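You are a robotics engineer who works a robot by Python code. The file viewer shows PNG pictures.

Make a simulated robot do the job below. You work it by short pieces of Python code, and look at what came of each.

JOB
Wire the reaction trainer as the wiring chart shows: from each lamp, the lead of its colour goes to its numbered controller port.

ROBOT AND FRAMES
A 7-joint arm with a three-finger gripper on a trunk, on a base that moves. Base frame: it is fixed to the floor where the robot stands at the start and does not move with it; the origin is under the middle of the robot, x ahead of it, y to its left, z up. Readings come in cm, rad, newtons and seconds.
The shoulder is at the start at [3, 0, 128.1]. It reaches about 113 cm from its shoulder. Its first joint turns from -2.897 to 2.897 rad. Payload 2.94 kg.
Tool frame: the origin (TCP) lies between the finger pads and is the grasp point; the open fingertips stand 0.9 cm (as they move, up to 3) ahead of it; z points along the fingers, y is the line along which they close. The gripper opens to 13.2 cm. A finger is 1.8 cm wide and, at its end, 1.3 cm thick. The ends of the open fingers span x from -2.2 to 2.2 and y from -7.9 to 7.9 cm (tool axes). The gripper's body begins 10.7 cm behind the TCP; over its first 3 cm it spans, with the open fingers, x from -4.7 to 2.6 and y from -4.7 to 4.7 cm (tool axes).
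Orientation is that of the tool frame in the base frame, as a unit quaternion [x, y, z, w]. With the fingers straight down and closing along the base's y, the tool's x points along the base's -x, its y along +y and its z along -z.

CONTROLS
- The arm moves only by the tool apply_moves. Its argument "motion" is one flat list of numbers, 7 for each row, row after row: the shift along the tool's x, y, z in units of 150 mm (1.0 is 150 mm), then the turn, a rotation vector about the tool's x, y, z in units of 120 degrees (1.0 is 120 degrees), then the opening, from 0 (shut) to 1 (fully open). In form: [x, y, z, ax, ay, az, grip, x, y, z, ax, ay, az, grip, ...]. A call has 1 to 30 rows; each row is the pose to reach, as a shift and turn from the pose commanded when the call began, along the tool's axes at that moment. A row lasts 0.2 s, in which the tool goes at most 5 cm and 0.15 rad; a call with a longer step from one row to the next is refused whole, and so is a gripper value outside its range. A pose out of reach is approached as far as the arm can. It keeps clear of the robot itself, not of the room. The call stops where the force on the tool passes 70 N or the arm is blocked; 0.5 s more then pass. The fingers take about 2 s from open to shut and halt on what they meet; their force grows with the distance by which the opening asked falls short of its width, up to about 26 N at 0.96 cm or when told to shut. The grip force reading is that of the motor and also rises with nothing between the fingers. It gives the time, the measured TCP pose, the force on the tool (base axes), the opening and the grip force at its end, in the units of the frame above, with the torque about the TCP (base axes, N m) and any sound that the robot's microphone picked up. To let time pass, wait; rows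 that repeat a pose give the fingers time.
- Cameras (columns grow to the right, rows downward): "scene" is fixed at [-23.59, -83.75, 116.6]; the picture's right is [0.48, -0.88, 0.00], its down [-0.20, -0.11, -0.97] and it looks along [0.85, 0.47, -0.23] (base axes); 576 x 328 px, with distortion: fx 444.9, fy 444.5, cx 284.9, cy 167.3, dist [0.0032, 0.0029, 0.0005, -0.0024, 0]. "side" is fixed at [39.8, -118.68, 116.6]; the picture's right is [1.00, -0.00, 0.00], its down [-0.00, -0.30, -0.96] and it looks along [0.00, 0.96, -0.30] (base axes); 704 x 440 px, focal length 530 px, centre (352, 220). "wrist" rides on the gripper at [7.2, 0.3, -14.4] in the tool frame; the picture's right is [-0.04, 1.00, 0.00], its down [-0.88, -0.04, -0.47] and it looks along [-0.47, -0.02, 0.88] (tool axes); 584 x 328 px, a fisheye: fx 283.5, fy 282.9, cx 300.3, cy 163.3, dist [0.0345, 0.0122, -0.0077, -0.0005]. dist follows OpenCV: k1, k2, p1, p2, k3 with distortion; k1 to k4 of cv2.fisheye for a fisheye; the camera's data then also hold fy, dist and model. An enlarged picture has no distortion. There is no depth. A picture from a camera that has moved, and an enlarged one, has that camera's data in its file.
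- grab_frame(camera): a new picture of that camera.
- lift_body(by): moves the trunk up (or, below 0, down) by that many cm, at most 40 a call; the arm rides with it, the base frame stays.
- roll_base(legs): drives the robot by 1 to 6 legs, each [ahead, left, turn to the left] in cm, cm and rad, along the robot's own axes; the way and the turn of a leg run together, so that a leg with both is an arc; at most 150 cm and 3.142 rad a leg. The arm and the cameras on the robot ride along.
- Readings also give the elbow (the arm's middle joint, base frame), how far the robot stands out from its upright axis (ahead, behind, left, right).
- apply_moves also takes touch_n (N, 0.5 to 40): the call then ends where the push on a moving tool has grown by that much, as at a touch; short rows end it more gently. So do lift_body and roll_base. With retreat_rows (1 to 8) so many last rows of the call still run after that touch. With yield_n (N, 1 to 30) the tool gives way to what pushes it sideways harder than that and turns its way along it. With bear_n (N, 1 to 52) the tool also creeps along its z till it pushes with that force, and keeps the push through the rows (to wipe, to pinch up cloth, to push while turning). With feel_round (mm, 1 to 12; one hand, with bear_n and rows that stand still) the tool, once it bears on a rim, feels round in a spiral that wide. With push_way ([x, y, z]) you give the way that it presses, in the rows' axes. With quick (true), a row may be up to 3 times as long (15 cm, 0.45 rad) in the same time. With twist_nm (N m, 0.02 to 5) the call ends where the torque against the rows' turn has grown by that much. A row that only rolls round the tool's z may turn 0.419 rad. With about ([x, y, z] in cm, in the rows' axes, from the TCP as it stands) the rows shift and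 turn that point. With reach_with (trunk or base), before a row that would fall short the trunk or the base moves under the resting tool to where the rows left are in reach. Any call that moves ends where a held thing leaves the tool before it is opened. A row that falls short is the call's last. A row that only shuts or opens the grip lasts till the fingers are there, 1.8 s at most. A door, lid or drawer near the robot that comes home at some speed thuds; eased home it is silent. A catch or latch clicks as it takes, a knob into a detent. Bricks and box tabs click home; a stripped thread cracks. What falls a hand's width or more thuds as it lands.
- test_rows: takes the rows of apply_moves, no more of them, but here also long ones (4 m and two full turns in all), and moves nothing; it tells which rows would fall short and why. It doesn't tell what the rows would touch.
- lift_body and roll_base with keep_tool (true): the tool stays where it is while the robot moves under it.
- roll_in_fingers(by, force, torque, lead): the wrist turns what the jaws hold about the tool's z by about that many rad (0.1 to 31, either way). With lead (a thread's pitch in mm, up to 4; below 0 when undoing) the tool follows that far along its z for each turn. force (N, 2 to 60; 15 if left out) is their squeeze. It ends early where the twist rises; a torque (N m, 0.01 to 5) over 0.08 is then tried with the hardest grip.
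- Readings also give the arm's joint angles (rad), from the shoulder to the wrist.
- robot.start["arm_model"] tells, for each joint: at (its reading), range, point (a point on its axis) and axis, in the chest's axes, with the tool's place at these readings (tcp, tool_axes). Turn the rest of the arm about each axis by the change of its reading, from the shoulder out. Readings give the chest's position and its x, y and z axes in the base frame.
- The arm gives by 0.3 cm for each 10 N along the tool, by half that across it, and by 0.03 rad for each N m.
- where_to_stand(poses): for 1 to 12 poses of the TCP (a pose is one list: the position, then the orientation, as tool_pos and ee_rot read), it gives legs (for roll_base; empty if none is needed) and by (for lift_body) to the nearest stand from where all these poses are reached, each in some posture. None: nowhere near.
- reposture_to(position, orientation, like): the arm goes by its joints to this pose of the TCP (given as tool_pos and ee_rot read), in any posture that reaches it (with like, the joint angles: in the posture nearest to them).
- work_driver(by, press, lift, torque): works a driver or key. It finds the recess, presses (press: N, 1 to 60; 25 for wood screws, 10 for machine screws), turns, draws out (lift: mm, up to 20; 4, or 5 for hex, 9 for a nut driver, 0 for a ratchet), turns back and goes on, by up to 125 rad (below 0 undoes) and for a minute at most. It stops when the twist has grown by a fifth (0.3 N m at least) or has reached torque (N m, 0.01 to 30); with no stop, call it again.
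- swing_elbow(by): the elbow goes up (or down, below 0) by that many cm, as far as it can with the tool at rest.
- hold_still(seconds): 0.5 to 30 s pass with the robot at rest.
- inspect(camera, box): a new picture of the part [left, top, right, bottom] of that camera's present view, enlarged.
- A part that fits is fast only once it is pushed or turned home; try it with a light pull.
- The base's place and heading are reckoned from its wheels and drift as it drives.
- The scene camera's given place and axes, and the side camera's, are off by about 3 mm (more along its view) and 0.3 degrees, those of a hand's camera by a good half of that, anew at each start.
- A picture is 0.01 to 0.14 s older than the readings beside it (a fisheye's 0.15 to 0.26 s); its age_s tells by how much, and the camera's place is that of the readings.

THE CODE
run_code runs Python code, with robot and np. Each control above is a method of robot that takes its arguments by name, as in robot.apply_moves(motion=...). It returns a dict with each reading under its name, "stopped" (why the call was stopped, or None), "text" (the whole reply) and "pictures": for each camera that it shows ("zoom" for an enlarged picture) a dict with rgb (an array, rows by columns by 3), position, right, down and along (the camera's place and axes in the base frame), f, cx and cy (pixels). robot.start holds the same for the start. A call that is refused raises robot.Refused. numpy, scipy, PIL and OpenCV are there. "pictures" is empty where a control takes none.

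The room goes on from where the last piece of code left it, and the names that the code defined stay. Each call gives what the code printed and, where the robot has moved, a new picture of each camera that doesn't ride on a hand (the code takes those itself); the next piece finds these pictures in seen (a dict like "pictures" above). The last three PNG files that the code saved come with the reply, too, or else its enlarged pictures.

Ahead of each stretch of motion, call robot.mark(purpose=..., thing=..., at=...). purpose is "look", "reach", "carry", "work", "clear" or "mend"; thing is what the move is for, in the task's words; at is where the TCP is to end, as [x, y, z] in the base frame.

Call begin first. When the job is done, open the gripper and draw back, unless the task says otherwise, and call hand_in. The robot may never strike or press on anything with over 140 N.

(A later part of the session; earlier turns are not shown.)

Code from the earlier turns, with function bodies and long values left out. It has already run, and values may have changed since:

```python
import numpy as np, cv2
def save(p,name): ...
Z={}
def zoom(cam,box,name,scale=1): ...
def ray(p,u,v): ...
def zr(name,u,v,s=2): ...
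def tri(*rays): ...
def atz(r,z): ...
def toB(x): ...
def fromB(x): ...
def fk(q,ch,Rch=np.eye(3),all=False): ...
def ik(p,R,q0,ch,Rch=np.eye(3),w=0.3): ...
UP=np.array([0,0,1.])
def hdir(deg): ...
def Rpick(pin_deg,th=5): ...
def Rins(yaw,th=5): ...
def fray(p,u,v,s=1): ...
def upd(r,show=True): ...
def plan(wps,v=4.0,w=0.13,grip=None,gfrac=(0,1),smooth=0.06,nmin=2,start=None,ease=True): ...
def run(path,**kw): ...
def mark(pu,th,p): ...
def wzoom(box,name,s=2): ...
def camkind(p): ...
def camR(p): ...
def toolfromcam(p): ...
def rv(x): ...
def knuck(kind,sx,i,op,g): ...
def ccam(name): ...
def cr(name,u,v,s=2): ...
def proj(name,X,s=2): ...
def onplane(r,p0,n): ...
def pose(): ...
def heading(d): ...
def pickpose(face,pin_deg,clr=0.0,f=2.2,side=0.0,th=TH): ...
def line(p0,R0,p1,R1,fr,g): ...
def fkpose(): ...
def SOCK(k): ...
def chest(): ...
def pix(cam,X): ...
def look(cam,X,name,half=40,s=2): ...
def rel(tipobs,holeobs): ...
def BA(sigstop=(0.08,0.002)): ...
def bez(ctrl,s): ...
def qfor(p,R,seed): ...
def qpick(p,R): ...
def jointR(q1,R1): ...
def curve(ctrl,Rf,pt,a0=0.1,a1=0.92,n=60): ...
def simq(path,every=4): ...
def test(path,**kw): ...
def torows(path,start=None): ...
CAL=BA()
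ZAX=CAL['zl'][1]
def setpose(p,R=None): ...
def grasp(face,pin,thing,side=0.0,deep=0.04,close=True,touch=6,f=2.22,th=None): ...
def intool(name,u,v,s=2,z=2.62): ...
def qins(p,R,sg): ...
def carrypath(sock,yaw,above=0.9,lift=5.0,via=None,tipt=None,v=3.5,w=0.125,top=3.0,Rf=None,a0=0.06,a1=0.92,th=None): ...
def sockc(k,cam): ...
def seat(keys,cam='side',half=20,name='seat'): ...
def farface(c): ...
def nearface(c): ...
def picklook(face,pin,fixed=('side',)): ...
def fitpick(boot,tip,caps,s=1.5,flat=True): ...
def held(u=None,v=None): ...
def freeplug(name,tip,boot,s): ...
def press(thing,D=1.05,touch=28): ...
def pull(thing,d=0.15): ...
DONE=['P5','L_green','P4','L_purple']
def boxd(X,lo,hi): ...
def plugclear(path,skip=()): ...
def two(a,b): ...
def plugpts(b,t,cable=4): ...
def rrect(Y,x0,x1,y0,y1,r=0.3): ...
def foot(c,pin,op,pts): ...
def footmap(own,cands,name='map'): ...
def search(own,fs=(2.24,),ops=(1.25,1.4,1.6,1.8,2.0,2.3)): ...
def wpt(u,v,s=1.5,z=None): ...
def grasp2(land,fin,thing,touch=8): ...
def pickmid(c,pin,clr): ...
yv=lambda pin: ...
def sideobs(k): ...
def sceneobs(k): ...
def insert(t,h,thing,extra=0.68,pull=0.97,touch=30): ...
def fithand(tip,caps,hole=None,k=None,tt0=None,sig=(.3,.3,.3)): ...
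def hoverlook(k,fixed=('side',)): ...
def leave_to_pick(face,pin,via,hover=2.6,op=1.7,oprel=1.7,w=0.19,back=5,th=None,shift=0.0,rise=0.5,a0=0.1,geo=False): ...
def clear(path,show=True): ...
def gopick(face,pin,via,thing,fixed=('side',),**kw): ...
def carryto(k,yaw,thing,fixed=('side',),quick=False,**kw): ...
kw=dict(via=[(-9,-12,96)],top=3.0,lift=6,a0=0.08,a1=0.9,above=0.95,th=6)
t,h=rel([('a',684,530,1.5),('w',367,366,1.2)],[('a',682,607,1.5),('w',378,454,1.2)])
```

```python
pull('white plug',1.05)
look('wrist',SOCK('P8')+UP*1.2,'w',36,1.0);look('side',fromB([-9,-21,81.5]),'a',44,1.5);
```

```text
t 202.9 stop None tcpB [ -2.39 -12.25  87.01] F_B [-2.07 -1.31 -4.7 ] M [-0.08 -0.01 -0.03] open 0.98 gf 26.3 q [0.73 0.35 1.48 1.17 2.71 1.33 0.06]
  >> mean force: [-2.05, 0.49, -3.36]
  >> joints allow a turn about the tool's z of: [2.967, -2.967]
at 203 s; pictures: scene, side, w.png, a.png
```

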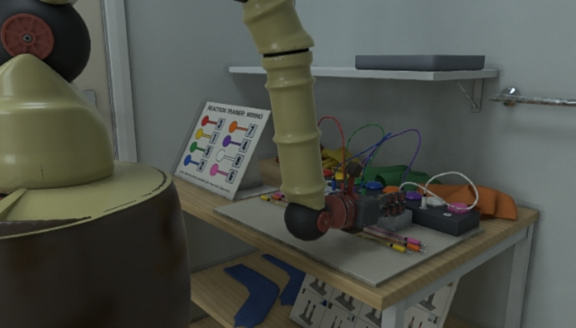

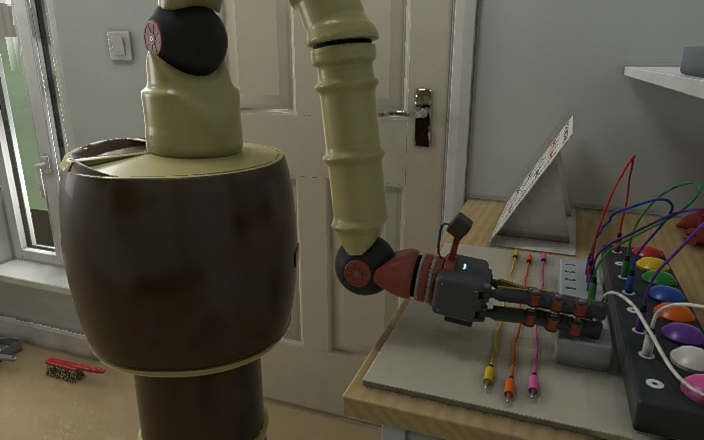

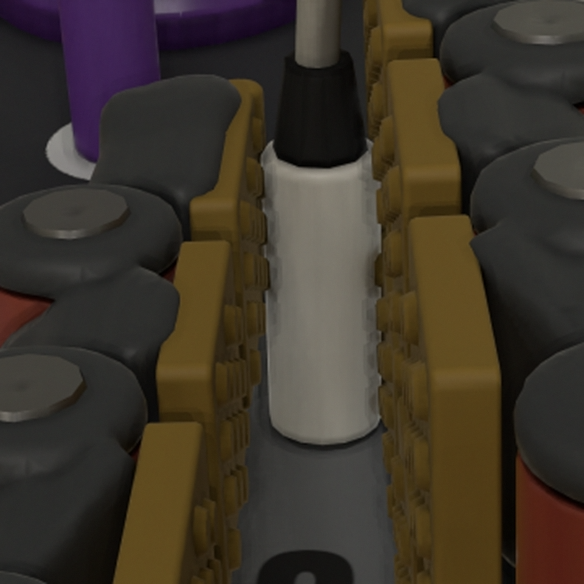

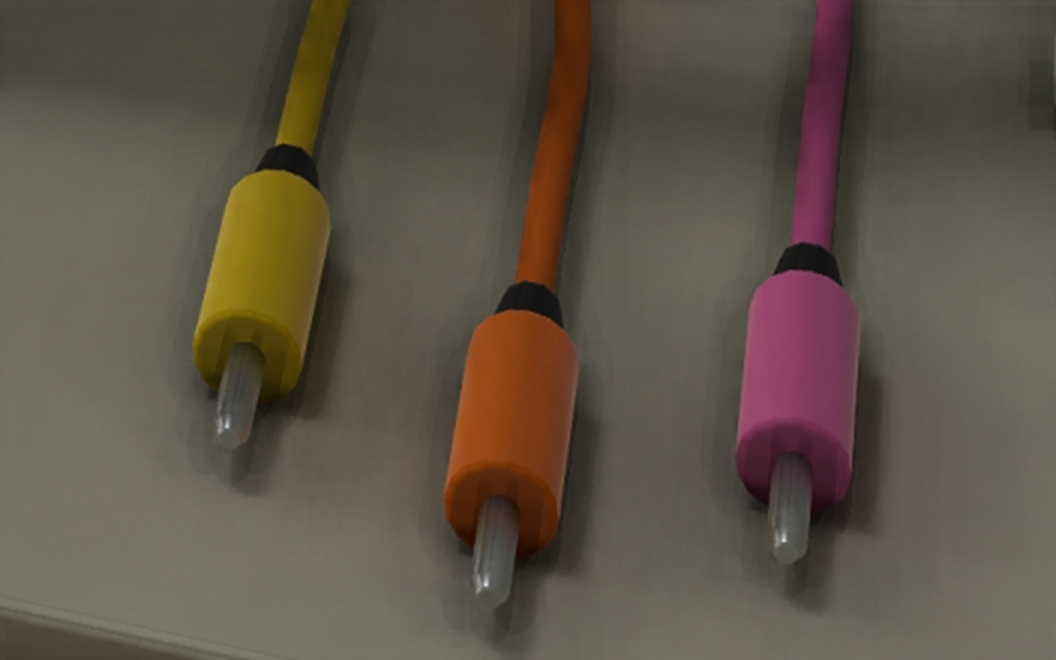

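```python
DONE.append('P8')
face,pin=freeplug('a',(233,434),(296,153),1.5)
gopick(face,pin,[(-11,-15,93)],'yellow lead, right plug',geo=True,w=0.135,op=1.7,oprel=1.7,hover=2.0,back=6)
```

```text
tip [-11.44 -23.41  81.44] boot [-11.42 -18.47  81.44] len 4.94 pin -90.3
rows 21 clearance floor -0.1 chart 34.7 shelf 99.0
plug clearance {}
test: every row is in reach
t 208.4 stop None tcpB [-11.24 -19.62  85.91] F_B [0.62 0.34 0.1 ] M [ 0.02  0.01 -0.01] open 1.64 gf 0.1 q [ 0.69  0.52  0.49  1.62 -0.13  0.49  1.36]
  >> joints allow a turn about the tool's z of: [1.571, -4.363]
at 208 s; pictures: scene, side, a.png, w.png
```

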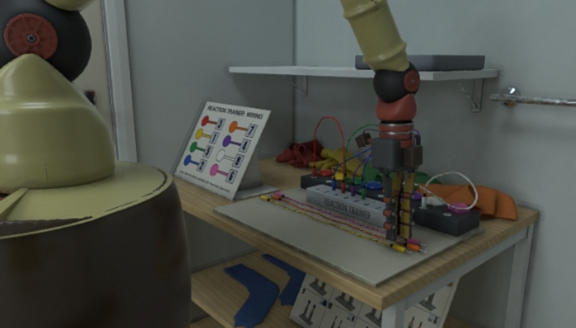

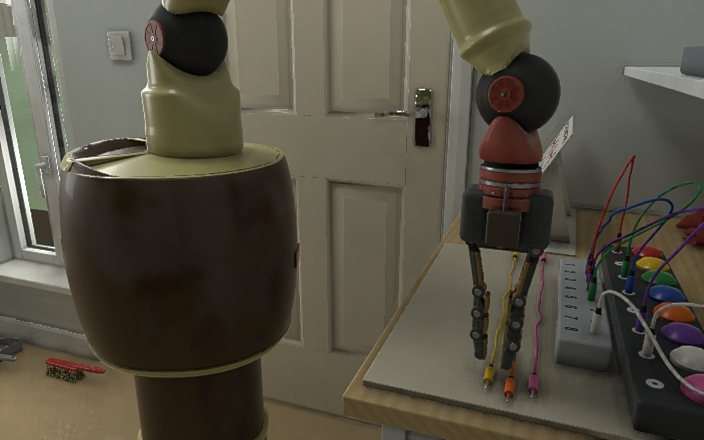

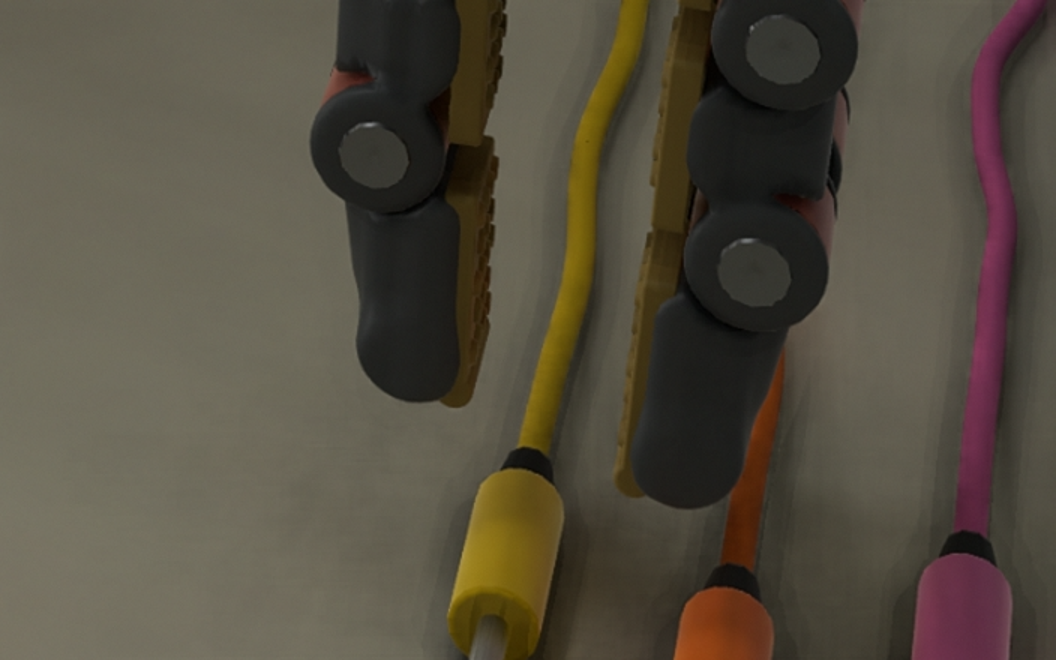

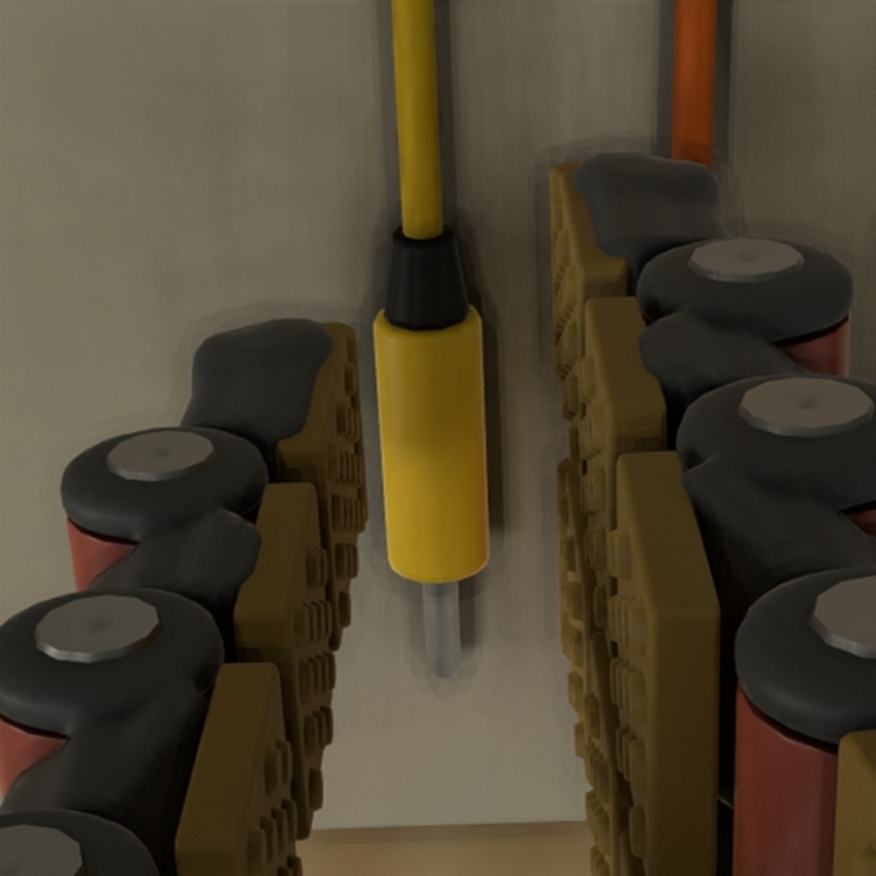

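```python
face,pin=fitpick([('w',423,233),('a',533,456)],[('w',444,663)],[('a',('F',-1,0),754,272),('a',('T',-1,0),374,155),('a',('F',-1,1),782,49)])
grasp(face,pin,'yellow lead, right plug',side=-0.22,f=2.26,deep=0.07)
held()
p,R=pose();look('side',p+R@np.array([-1.5,0,1.0]),'a',52,1.5)
TIPT=np.array([-3.52,-0.02,2.70])
kw=dict(via=[(-12,-12,112),(-13,7,106),(-4,10.5,88)],top=1.2,lift=8,a0=0.12,a1=0.86,above=0.95)
path=carrypath(SOCK('L_yellow'),24,**kw);clear(path);plugclear(path);test(path);
for p,R,g in path[::2]:
    b=p+R@np.array([1.2,0,2.4]);print(toB(p+R@TIPT),'span',np.linalg.norm(b-CAL['pts']['fb_yellow']).round(1))
```

```text
dp [ 0.04  0.08 -0.06] face [-11.44 -22.03  81.46] pin -90.1 pitch -0.4 maxres 1.4
t 211.2 stop None tcpB [-11.8  -19.57  83.81] F_B [-0.23  0.34  0.6 ] M [0.01 0.04 0.01] open 0.99 gf 25.7 q [ 0.69  0.55  0.51  1.61 -0.15  0.46  1.39]
  >> mean force: [0.52, -0.08, 1.22]
  >> joints allow a turn about the tool's z of: [1.571, -4.363]
rows 22 clearance floor 1.0 chart 12.3 shelf 20.3
plug clearance {'L_green': (np.float64(2.12), 21), 'P2': (np.float64(0.7), 21)}
test: every row is in reach
[-11.83 -23.26  82.59] span 36.9
[-11.84 -22.14  88.17] span 36.4
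[-11.85 -19.06  94.16] span 35.1
[-11.66 -14.19  98.85] span 33.4
[-11.04  -8.44 101.1 ] span 31.1
[ -9.94  -3.29 101.  ] span 28.6
[-8.34  1.26 99.38] span 25.9
[-6.18  5.2  96.72] span 23.0
[-3.39  8.53 93.39] span 20.4
[ 0.21 11.28 89.69] span 18.7
[ 4.25 13.19 86.38] span 19.1
at 211 s; pictures: scene, side, w.png, a.png
```

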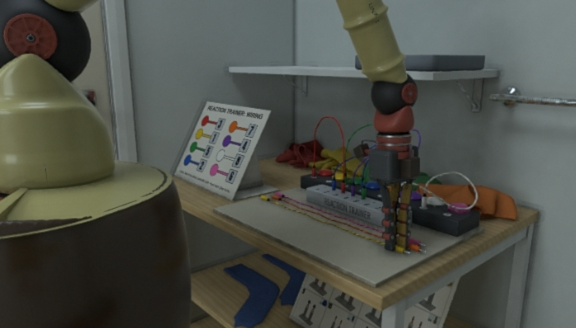

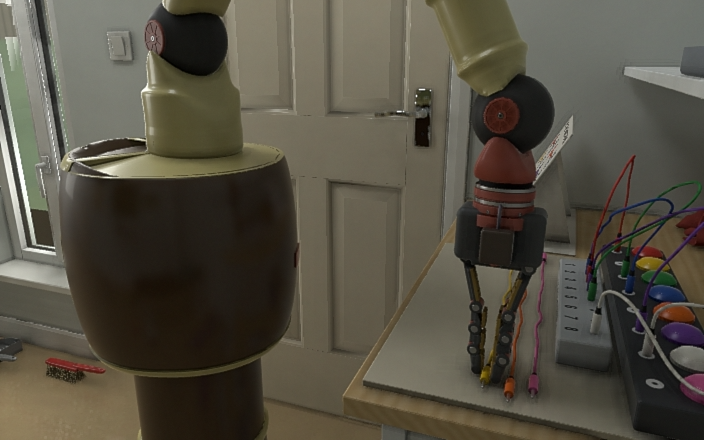

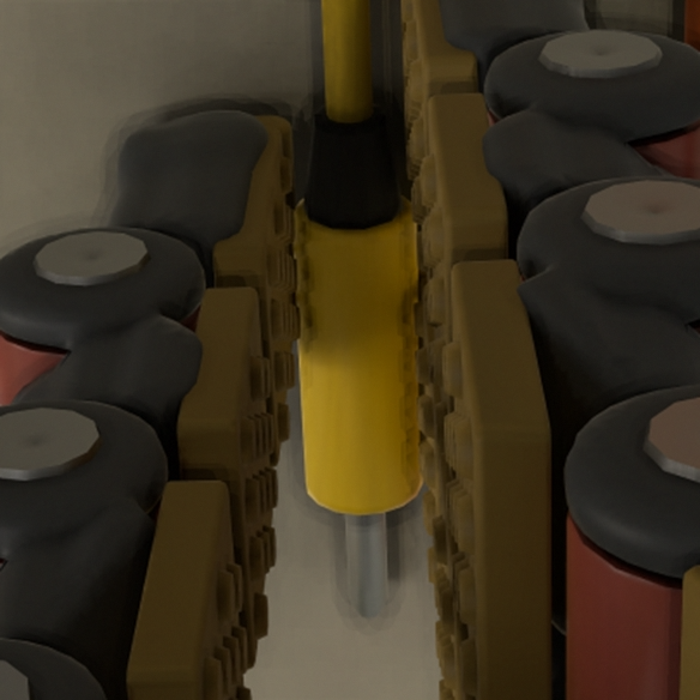

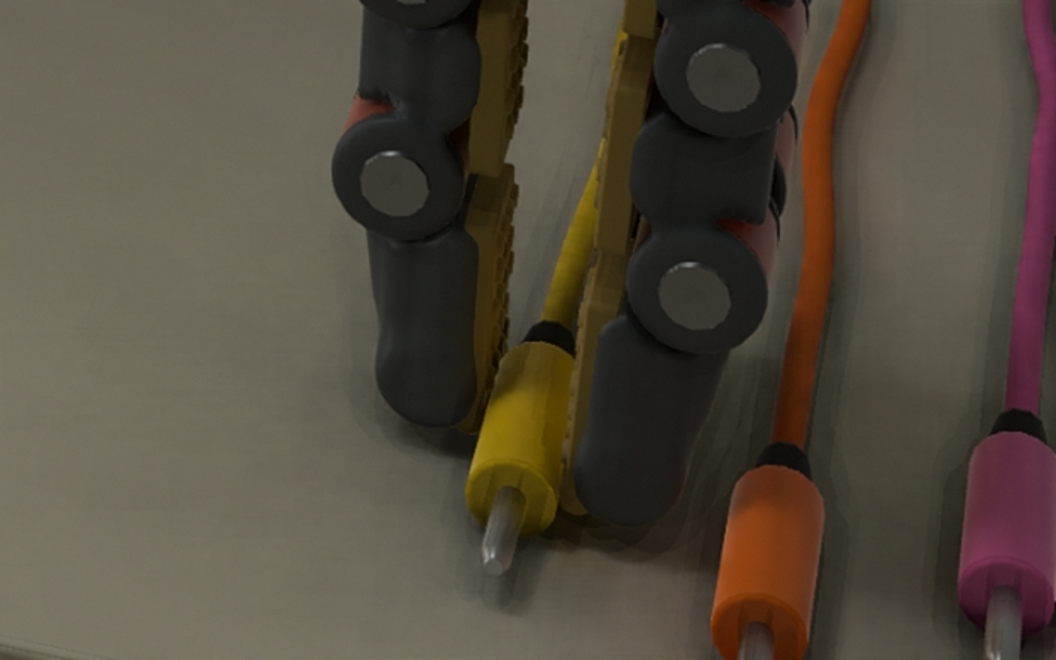

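```python
TIPT,_,_=fithand([('a',497,559,1.5),('w',367,603,1.2)],[('a',('F',-1,0),694,296,1.5),('a',('T',-1,0),394,183,1.5),('a',('F',-1,1),723,77,1.5)])
kw=dict(via=[(-12,-12,112),(-14,7,105),(-4,10.5,86.8)],top=1.1,lift=8,a0=0.12,a1=0.86,above=0.95)
carryto('L_yellow',24,'yellow lead to yellow lamp',**kw)
```

```text
dp [ 0.   -0.02  0.02] tip in tool [-3.63 -0.01  2.64] maxres 1.3
rows 22 clearance floor 0.9 chart 12.3 shelf 20.3
plug clearance {'L_green': (np.float64(2.13), 21), 'P2': (np.float64(0.72), 21)}
test: every row is in reach
t 216.6 stop None tcpB [ 2.71 12.61 89.19] F_B [-0.37 -0.14  0.1 ] M [ 0.01  0.03 -0.01] open 0.99 gf 26.4 q [0.33 0.46 1.29 1.2  2.74 1.32 0.07]
  >> joints allow a turn about the tool's z of: [2.967, -3.142]
at 217 s; pictures: scene, side, a.png, w.png
```

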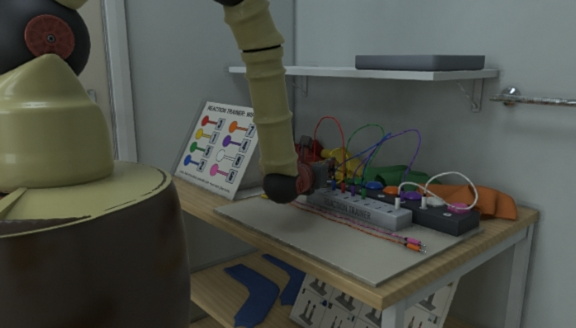

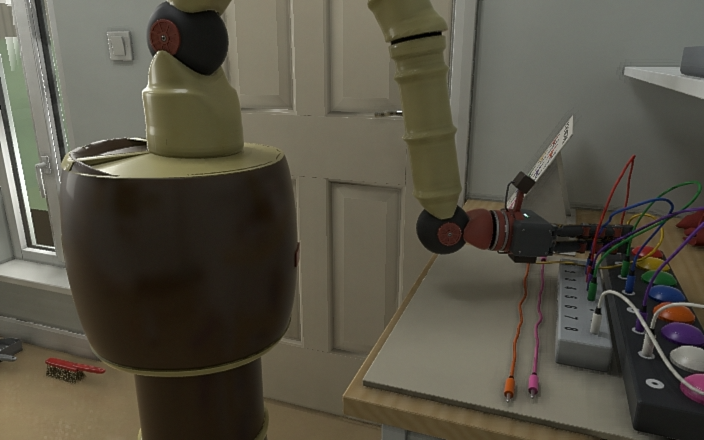

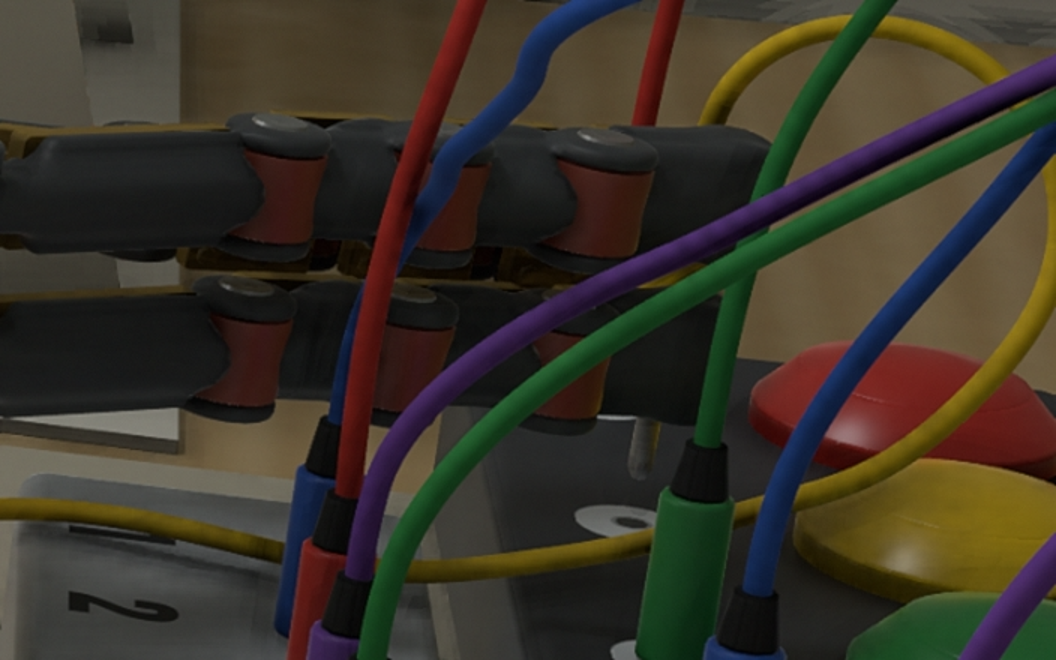

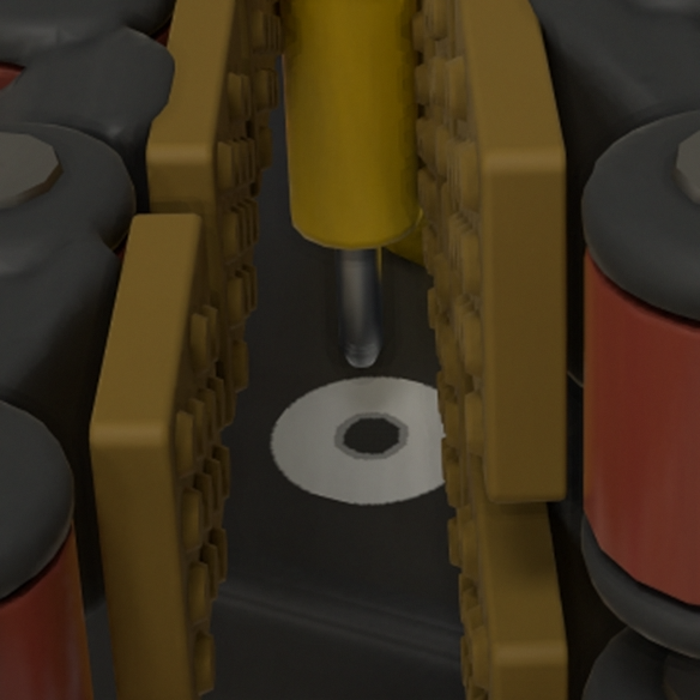

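```python
Z['ay']=Z['a'];Z['wy']=Z['w']
look('scene',SOCK('L_yellow')+UP*1.0-hdir(24)*2,'b',30,2);look('wrist',SOCK('L_yellow')-hdir(24)*3,'w2',130,2);
```

```text
at 217 s; pictures: b.png, w2.png
```

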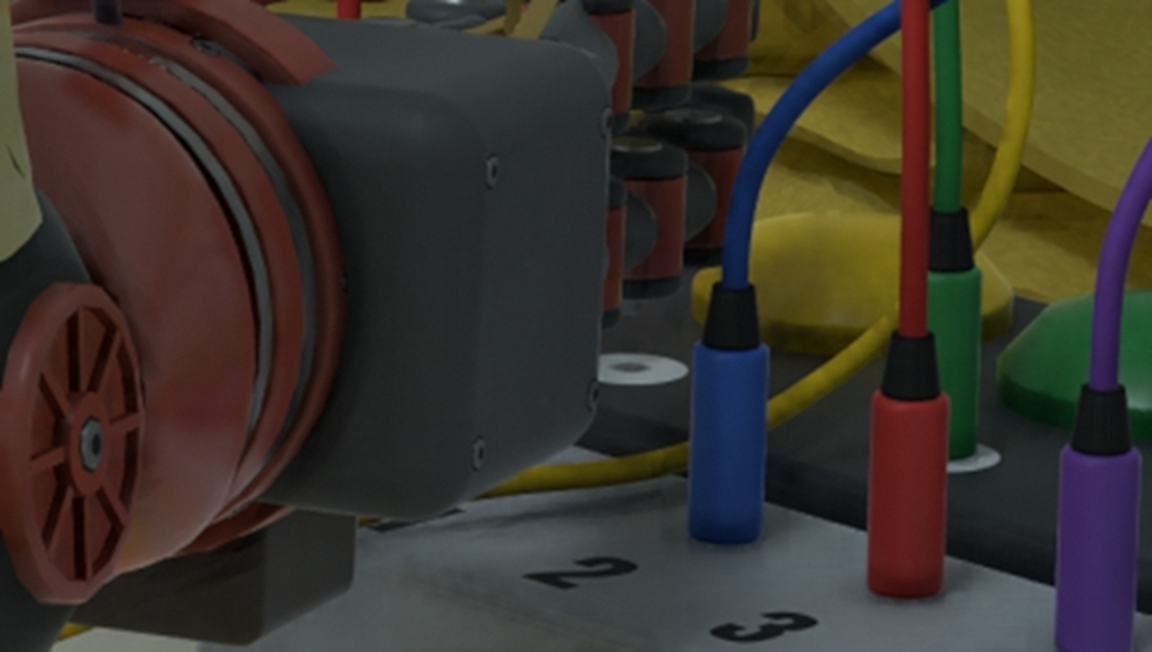

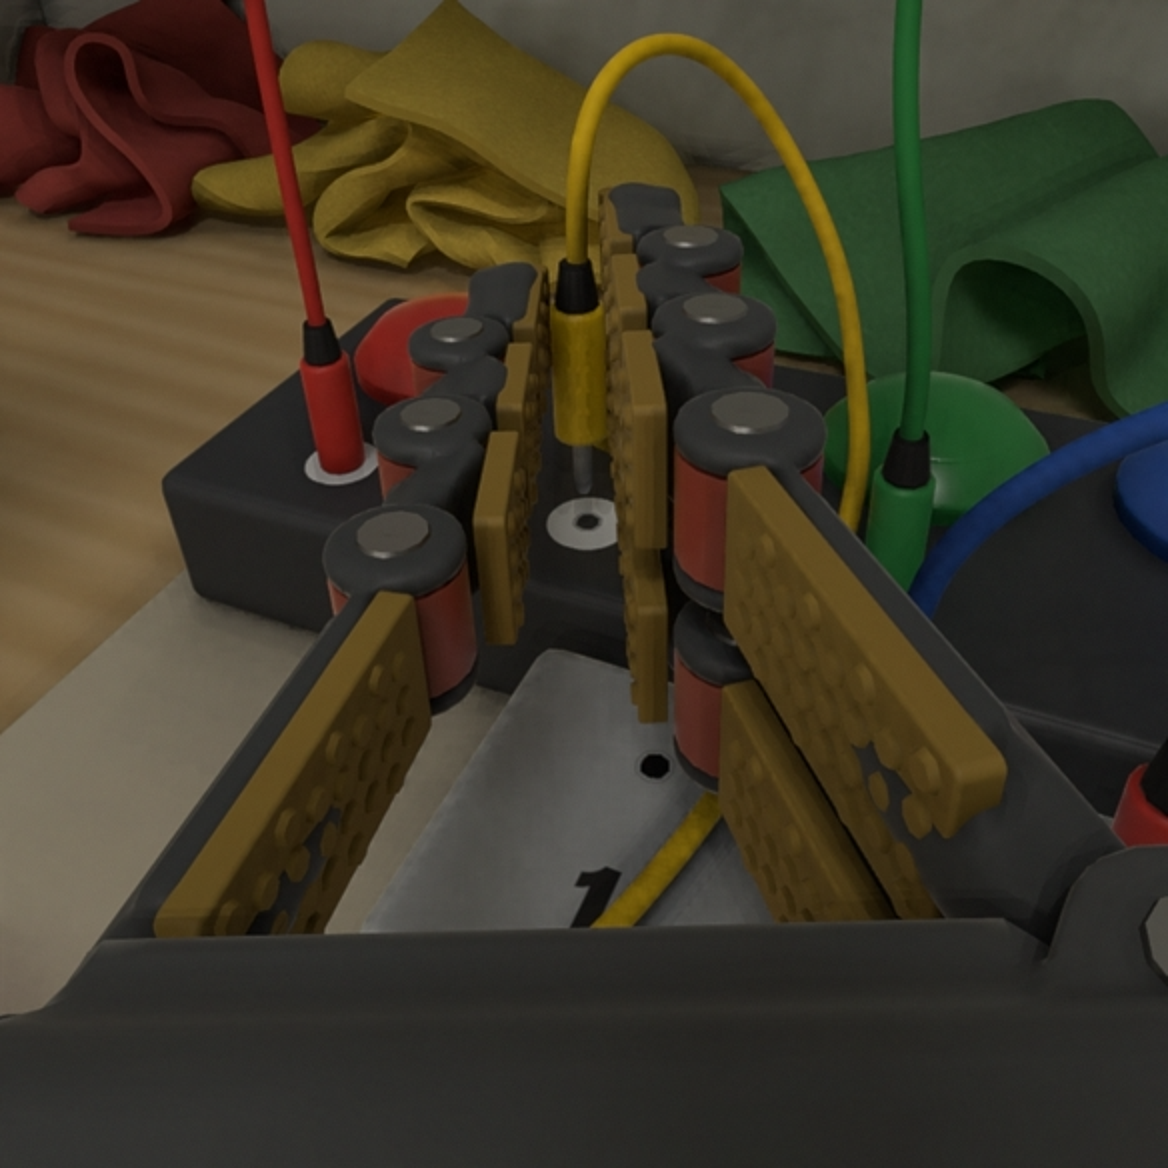

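```python
def cable3d(n1,pts1,s1,n2,poly,s2):
    poly=np.array(poly,float);D=np.concatenate([np.linspace(a,b,25) for a,b in zip(poly[:-1],poly[1:])]);out=[]
    for u,v in pts1:
        r1=cr(n1,u,v,s1);c=[tri(r1,cr(n2,x,y,s2)) for x,y in D];i=int(np.argmin([e[0] for x,e in c]));out.append((c[i][0],c[i][1][0]))
    return out
t,h=rel([('ay',641,467,1.5),('wy',362,348,1.2)],[sideobs('L_yellow'),('wy',371,435,1.2)])
pt,Rt=pose();home=pt+(h-t)-UP*1.3
for x,e in cable3d('ay',[(0,508),(100,512),(200,532),(280,553),(410,571),(500,567),(600,550),(650,538),(740,513),(830,488),(900,455),(980,385)],1.5,'b',[(70,632),(365,521),(490,488),(560,476),(620,470),(685,457),(770,413),(830,378),(890,328),(985,225),(1010,160),(1020,60)],2):
    print(toB(x),round(e,2),'in tool at home',Rt.T@(x-home))
for u,v in[(712,805),(660,866),(612,920)]:
    x=atz(cr('w2',u,v,2),85.0);print(toB(x),Rt.T@(x-home))
```

```text
tip [ 4.97 13.4  85.49] [0.04 0.04] hole [ 4.95 13.35 84.61] [0.01 0.01] hole-tip [-0.01 -0.05 -0.89]
[-4.43  9.44 85.  ] 0.01 in tool at home [-2.65 -0.22 -7.61]
[-3.29  4.03 87.14] 0.0 in tool at home [-0.6   5.19 -8.92]
[-1.8   5.64 86.42] 0.0 in tool at home [-1.16  4.32 -6.86]
[ 0.03 13.68 83.24] 0.0 in tool at home [-3.96 -2.29 -1.71]
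[ 2.05 14.48 82.91] 0.0 in tool at home [-4.13 -2.2   0.49]
[ 2.65  8.85 85.25] 0.0 in tool at home [-1.92  3.19 -1.42]
[ 3.9   8.42 85.88] 0.0 in tool at home [-1.23  4.09 -0.5 ]
[ 4.53  8.37 86.19] 0.0 in tool at home [-0.88  4.39  0.03]
[ 5.68  8.5  86.7 ] 0.01 in tool at home [-0.28  4.74  1.09]
[ 6.82  8.67 87.2 ] 0.01 in tool at home [0.3  5.04 2.17]
[ 7.73  9.1  87.68] 0.01 in tool at home [0.85 5.02 3.13]
[ 8.72  9.75 88.68] 0.0 in tool at home [1.94 4.82 4.22]
[-0.59  9.05 85.  ] [-2.39  1.69 -4.28]
[-1.75  9.39 85.  ] [-2.46  0.91 -5.19]
[-2.68  9.69 85.  ] [-2.52  0.26 -5.92]
at 217 s; pictures: none, as the robot has not moved
```

```python
def insert(t,h,thing,extra=0.8,pull=1.05,touch=32,dth=0.0):
    p0,R0=pose();d=h-t;lat=np.r_[d[:2],0];H=-d[2];D=H+1.3+extra;tt=R0.T@(t-p0)
    print('tip in tool',tt,'D',round(D,2))
    pre=max(H-0.38,0.1);n0=2 if np.linalg.norm(lat)<0.2 and not dth else 3;zs=list(np.linspace(0,pre,n0+1)[1:])+list(np.arange(pre+0.17,D-0.05,0.2))+[D,D]
    def P(dz):
        a=min(1,dz/pre*1.5);R=R0@rv([0,-np.radians(dth)*a,0]);return (t+lat*a-UP*dz-R@tt,R,0.0)
    path=[P(dz) for dz in zs]+[P(D-u) for u in(pull*.45,pull*.8,pull,pull,pull)]
    if dth:print('hand slope',np.degrees(np.arcsin(-R0[2,2])).round(1),'->',np.degrees(np.arcsin(-path[-1][1][2,2])).round(1));assert path[-1][1][2,2]<R0[2,2]
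    mark('work',thing,path[-1][0]);r=run(path,touch_n=touch);return r
insert(t,h,'yellow plug into yellow lamp socket',dth=1.5)
look('wrist',SOCK('L_yellow')+UP*1.2,'w',36,1.0);look('scene',fromB([-12,19,81.5]),'b',36,1.5);look('side',fromB([-10,19,81.5]),'a',60,1.2);
```

```text
tip in tool [-3.57  0.    2.64] D 2.99
hand slope 4.3 -> 5.8
t 221.2 stop None tcpB [ 3.03 12.59 87.31] F_B [1.69 2.03 0.4 ] M [ 0.08 -0.09  0.03] open 0.99 gf 26.0 q [0.33 0.5  1.28 1.18 2.74 1.31 0.07]
  >> mean force: [2.07, 1.52, 0.91]
  >> joints allow a turn about the tool's z of: [2.967, -3.142]
at 221 s; pictures: scene, side, w.png, b.png, a.png
```

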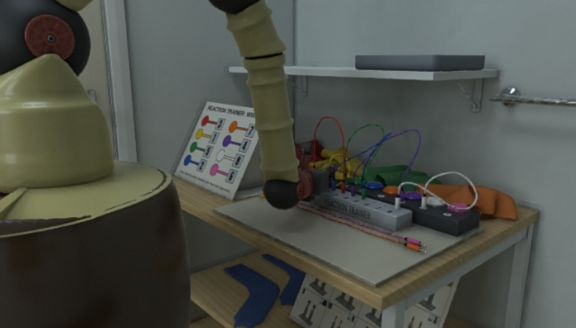

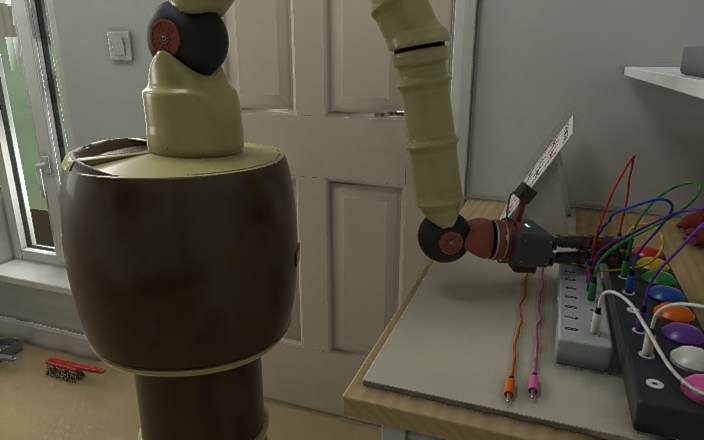

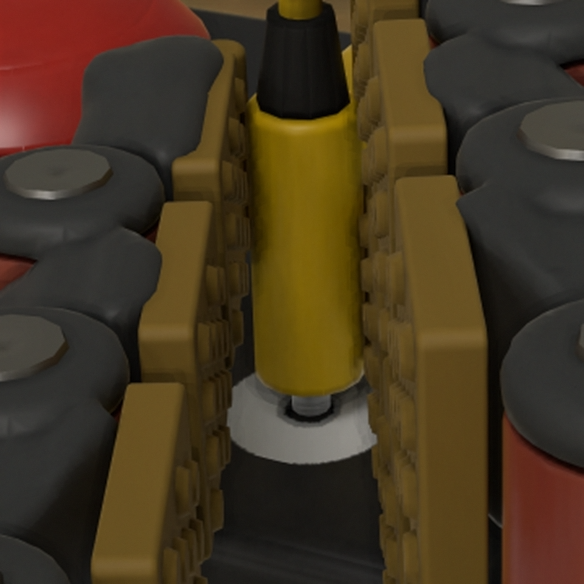

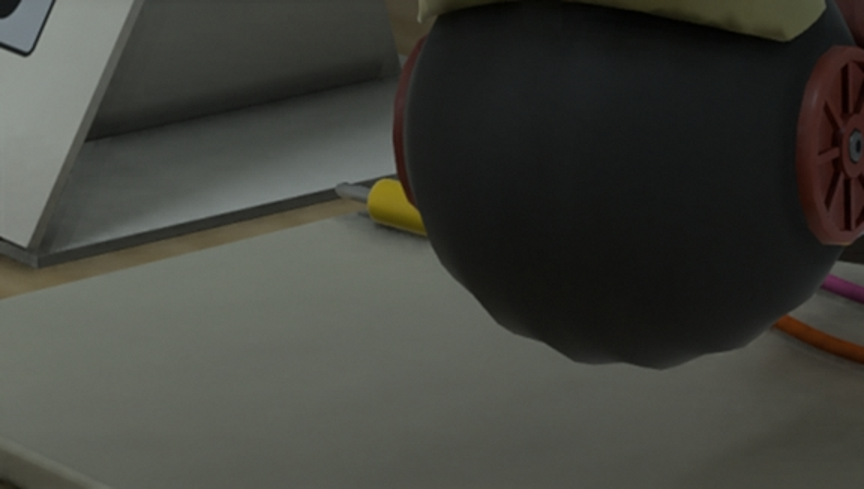

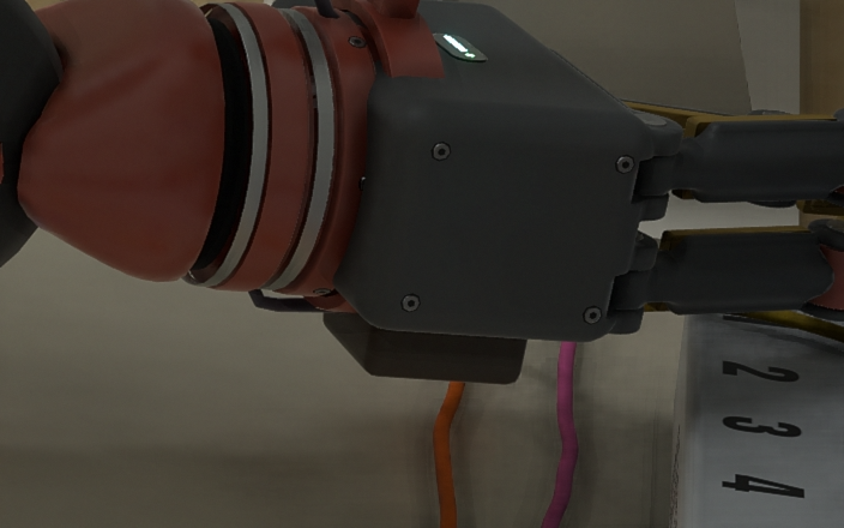

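```python
def press(thing,D=1.05,touch=28,back=0.0,z0=0.3):
    p0,R0=pose();zs=list(np.arange(0.25,D-0.05,0.15))+[D,D,D];mark('work',thing,p0-UP*D);hb=-R0[:,2]*[1,1,0]
    return run([(p0-UP*dz+hb*back*max(0,(dz-z0)/(D-z0)),R0,0.0) for dz in zs],touch_n=touch)
press('press yellow plug home in yellow lamp socket',D=1.45,touch=36,back=0.15)
look('wrist',SOCK('L_yellow')+UP*1.2,'w',36,1.0);
```

```text
t 223.6 stop None tcpB [ 2.86 12.58 86.9 ] F_B [-4.97  0.16 21.1 ] M [ 0.18 -0.36  0.08] open 0.99 gf 25.5 q [0.33 0.54 1.28 1.15 2.74 1.33 0.07]
  >> mean force: [-3.85, 2.85, 20.32]
  >> joints allow a turn about the tool's z of: [2.967, -3.142]
  >> heard: snap
at 224 s; pictures: scene, side, w.png
```

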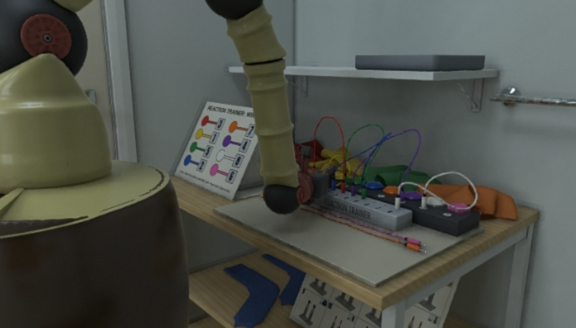

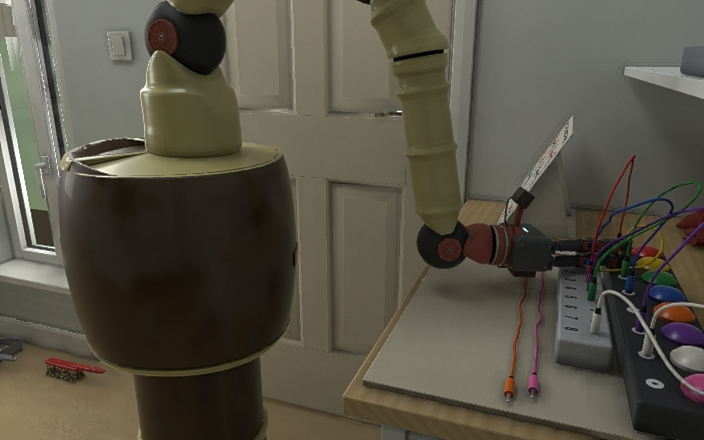

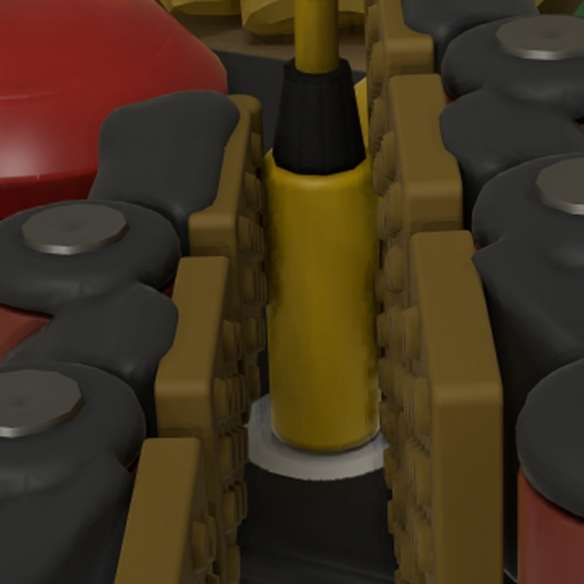

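```python
def pull(thing,d=0.15,fwd=0.0):
    p0,R0=pose();mark('work','light pull on '+thing,p0+UP*d);zs=[d*.45,d*.8] if d>0.3 else [];hf=R0[:,2]*[1,1,0]
    return run([(p0+UP*z+hf*fwd*z/d,R0,0.0) for z in zs+[d]*3])
pull('yellow plug',1.2,0.08)
look('wrist',SOCK('L_yellow')+UP*1.2,'w',36,1.0);look('scene',fromB([-11,21,81.5]),'b',24,1.5);
```

```text
t 224.7 stop None tcpB [ 2.85 12.74 86.99] F_B [ 3.31  2.85 -2.3 ] M [-0.02 -0.15  0.06] open 0.99 gf 26.1 q [0.33 0.51 1.28 1.18 2.74 1.31 0.07]
  >> mean force: [3.5, 1.01, -1.81]
  >> joints allow a turn about the tool's z of: [2.967, -3.142]
at 225 s; pictures: scene, side, w.png, b.png
```

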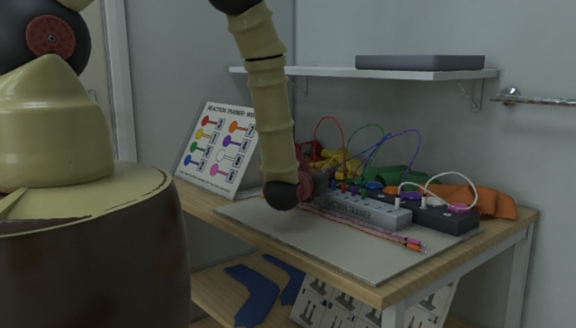

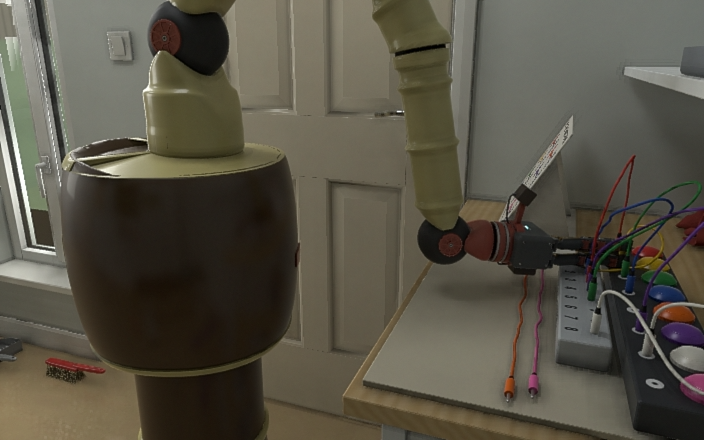

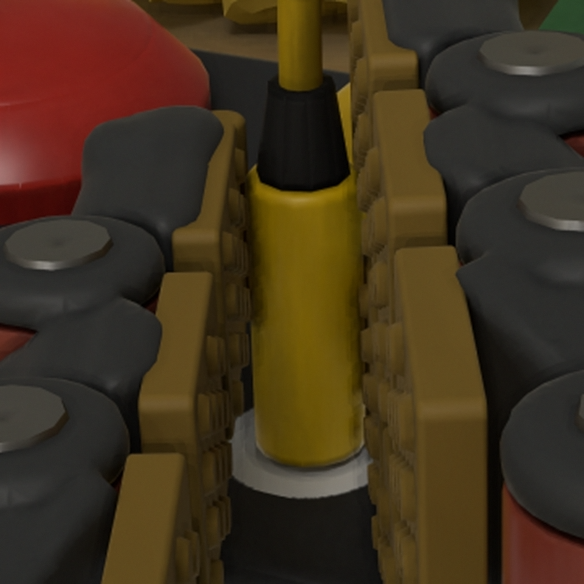

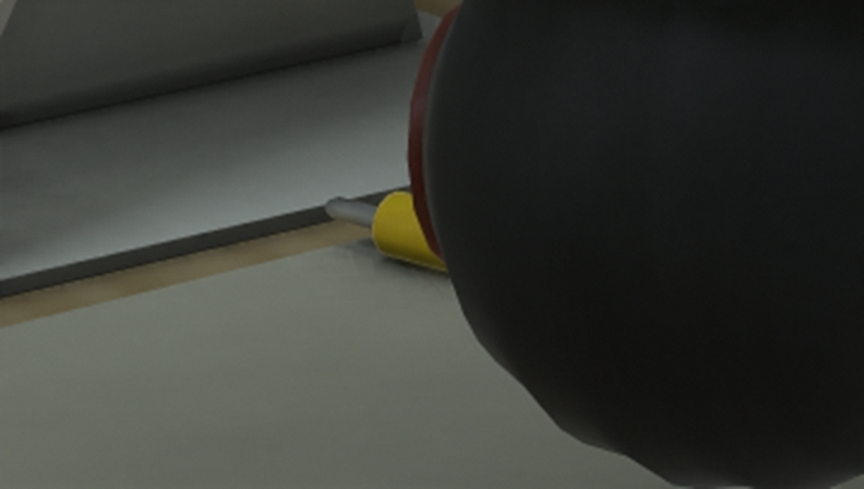

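```python
DONE.append('L_yellow')
t=atz(cr('b',335,208,1.5),ZAX);f_=atz(cr('b',393,227,1.5),ZAX);print(toB(t),toB(f_),heading(t-f_))
pin=100;face=t-hdir(pin)*1.28
gopick(face,pin,[(-17,3,102),(-22,10,100)],'yellow lead, left plug',w=0.205,op=1.6,oprel=1.6,hover=2.8,back=8,rise=0.4,a0=0.14,shift=-0.8,fixed=('side','scene'))
```

```text
[-10.79  23.98  81.44] [-10.72  22.64  81.44] 93.04008560993687
rows 27 clearance floor -0.3 chart 1.8 shelf 23.0
plug clearance {'L_green': (np.float64(1.77), 1), 'P2': (np.float64(0.33), 0)}
test: every row is in reach
t 232.4 stop None tcpB [-10.3   20.55  86.98] F_B [ 0.27 -0.43  0.4 ] M [-0.01  0.02  0.03] open 1.59 gf 0.1 q [ 0.04  0.19  1.15  1.07  0.1   0.72 -1.5 ]
  >> joints allow a turn about the tool's z of: [4.363, -1.396]
at 232 s; pictures: scene, side, a.png, b.png, w.png
```

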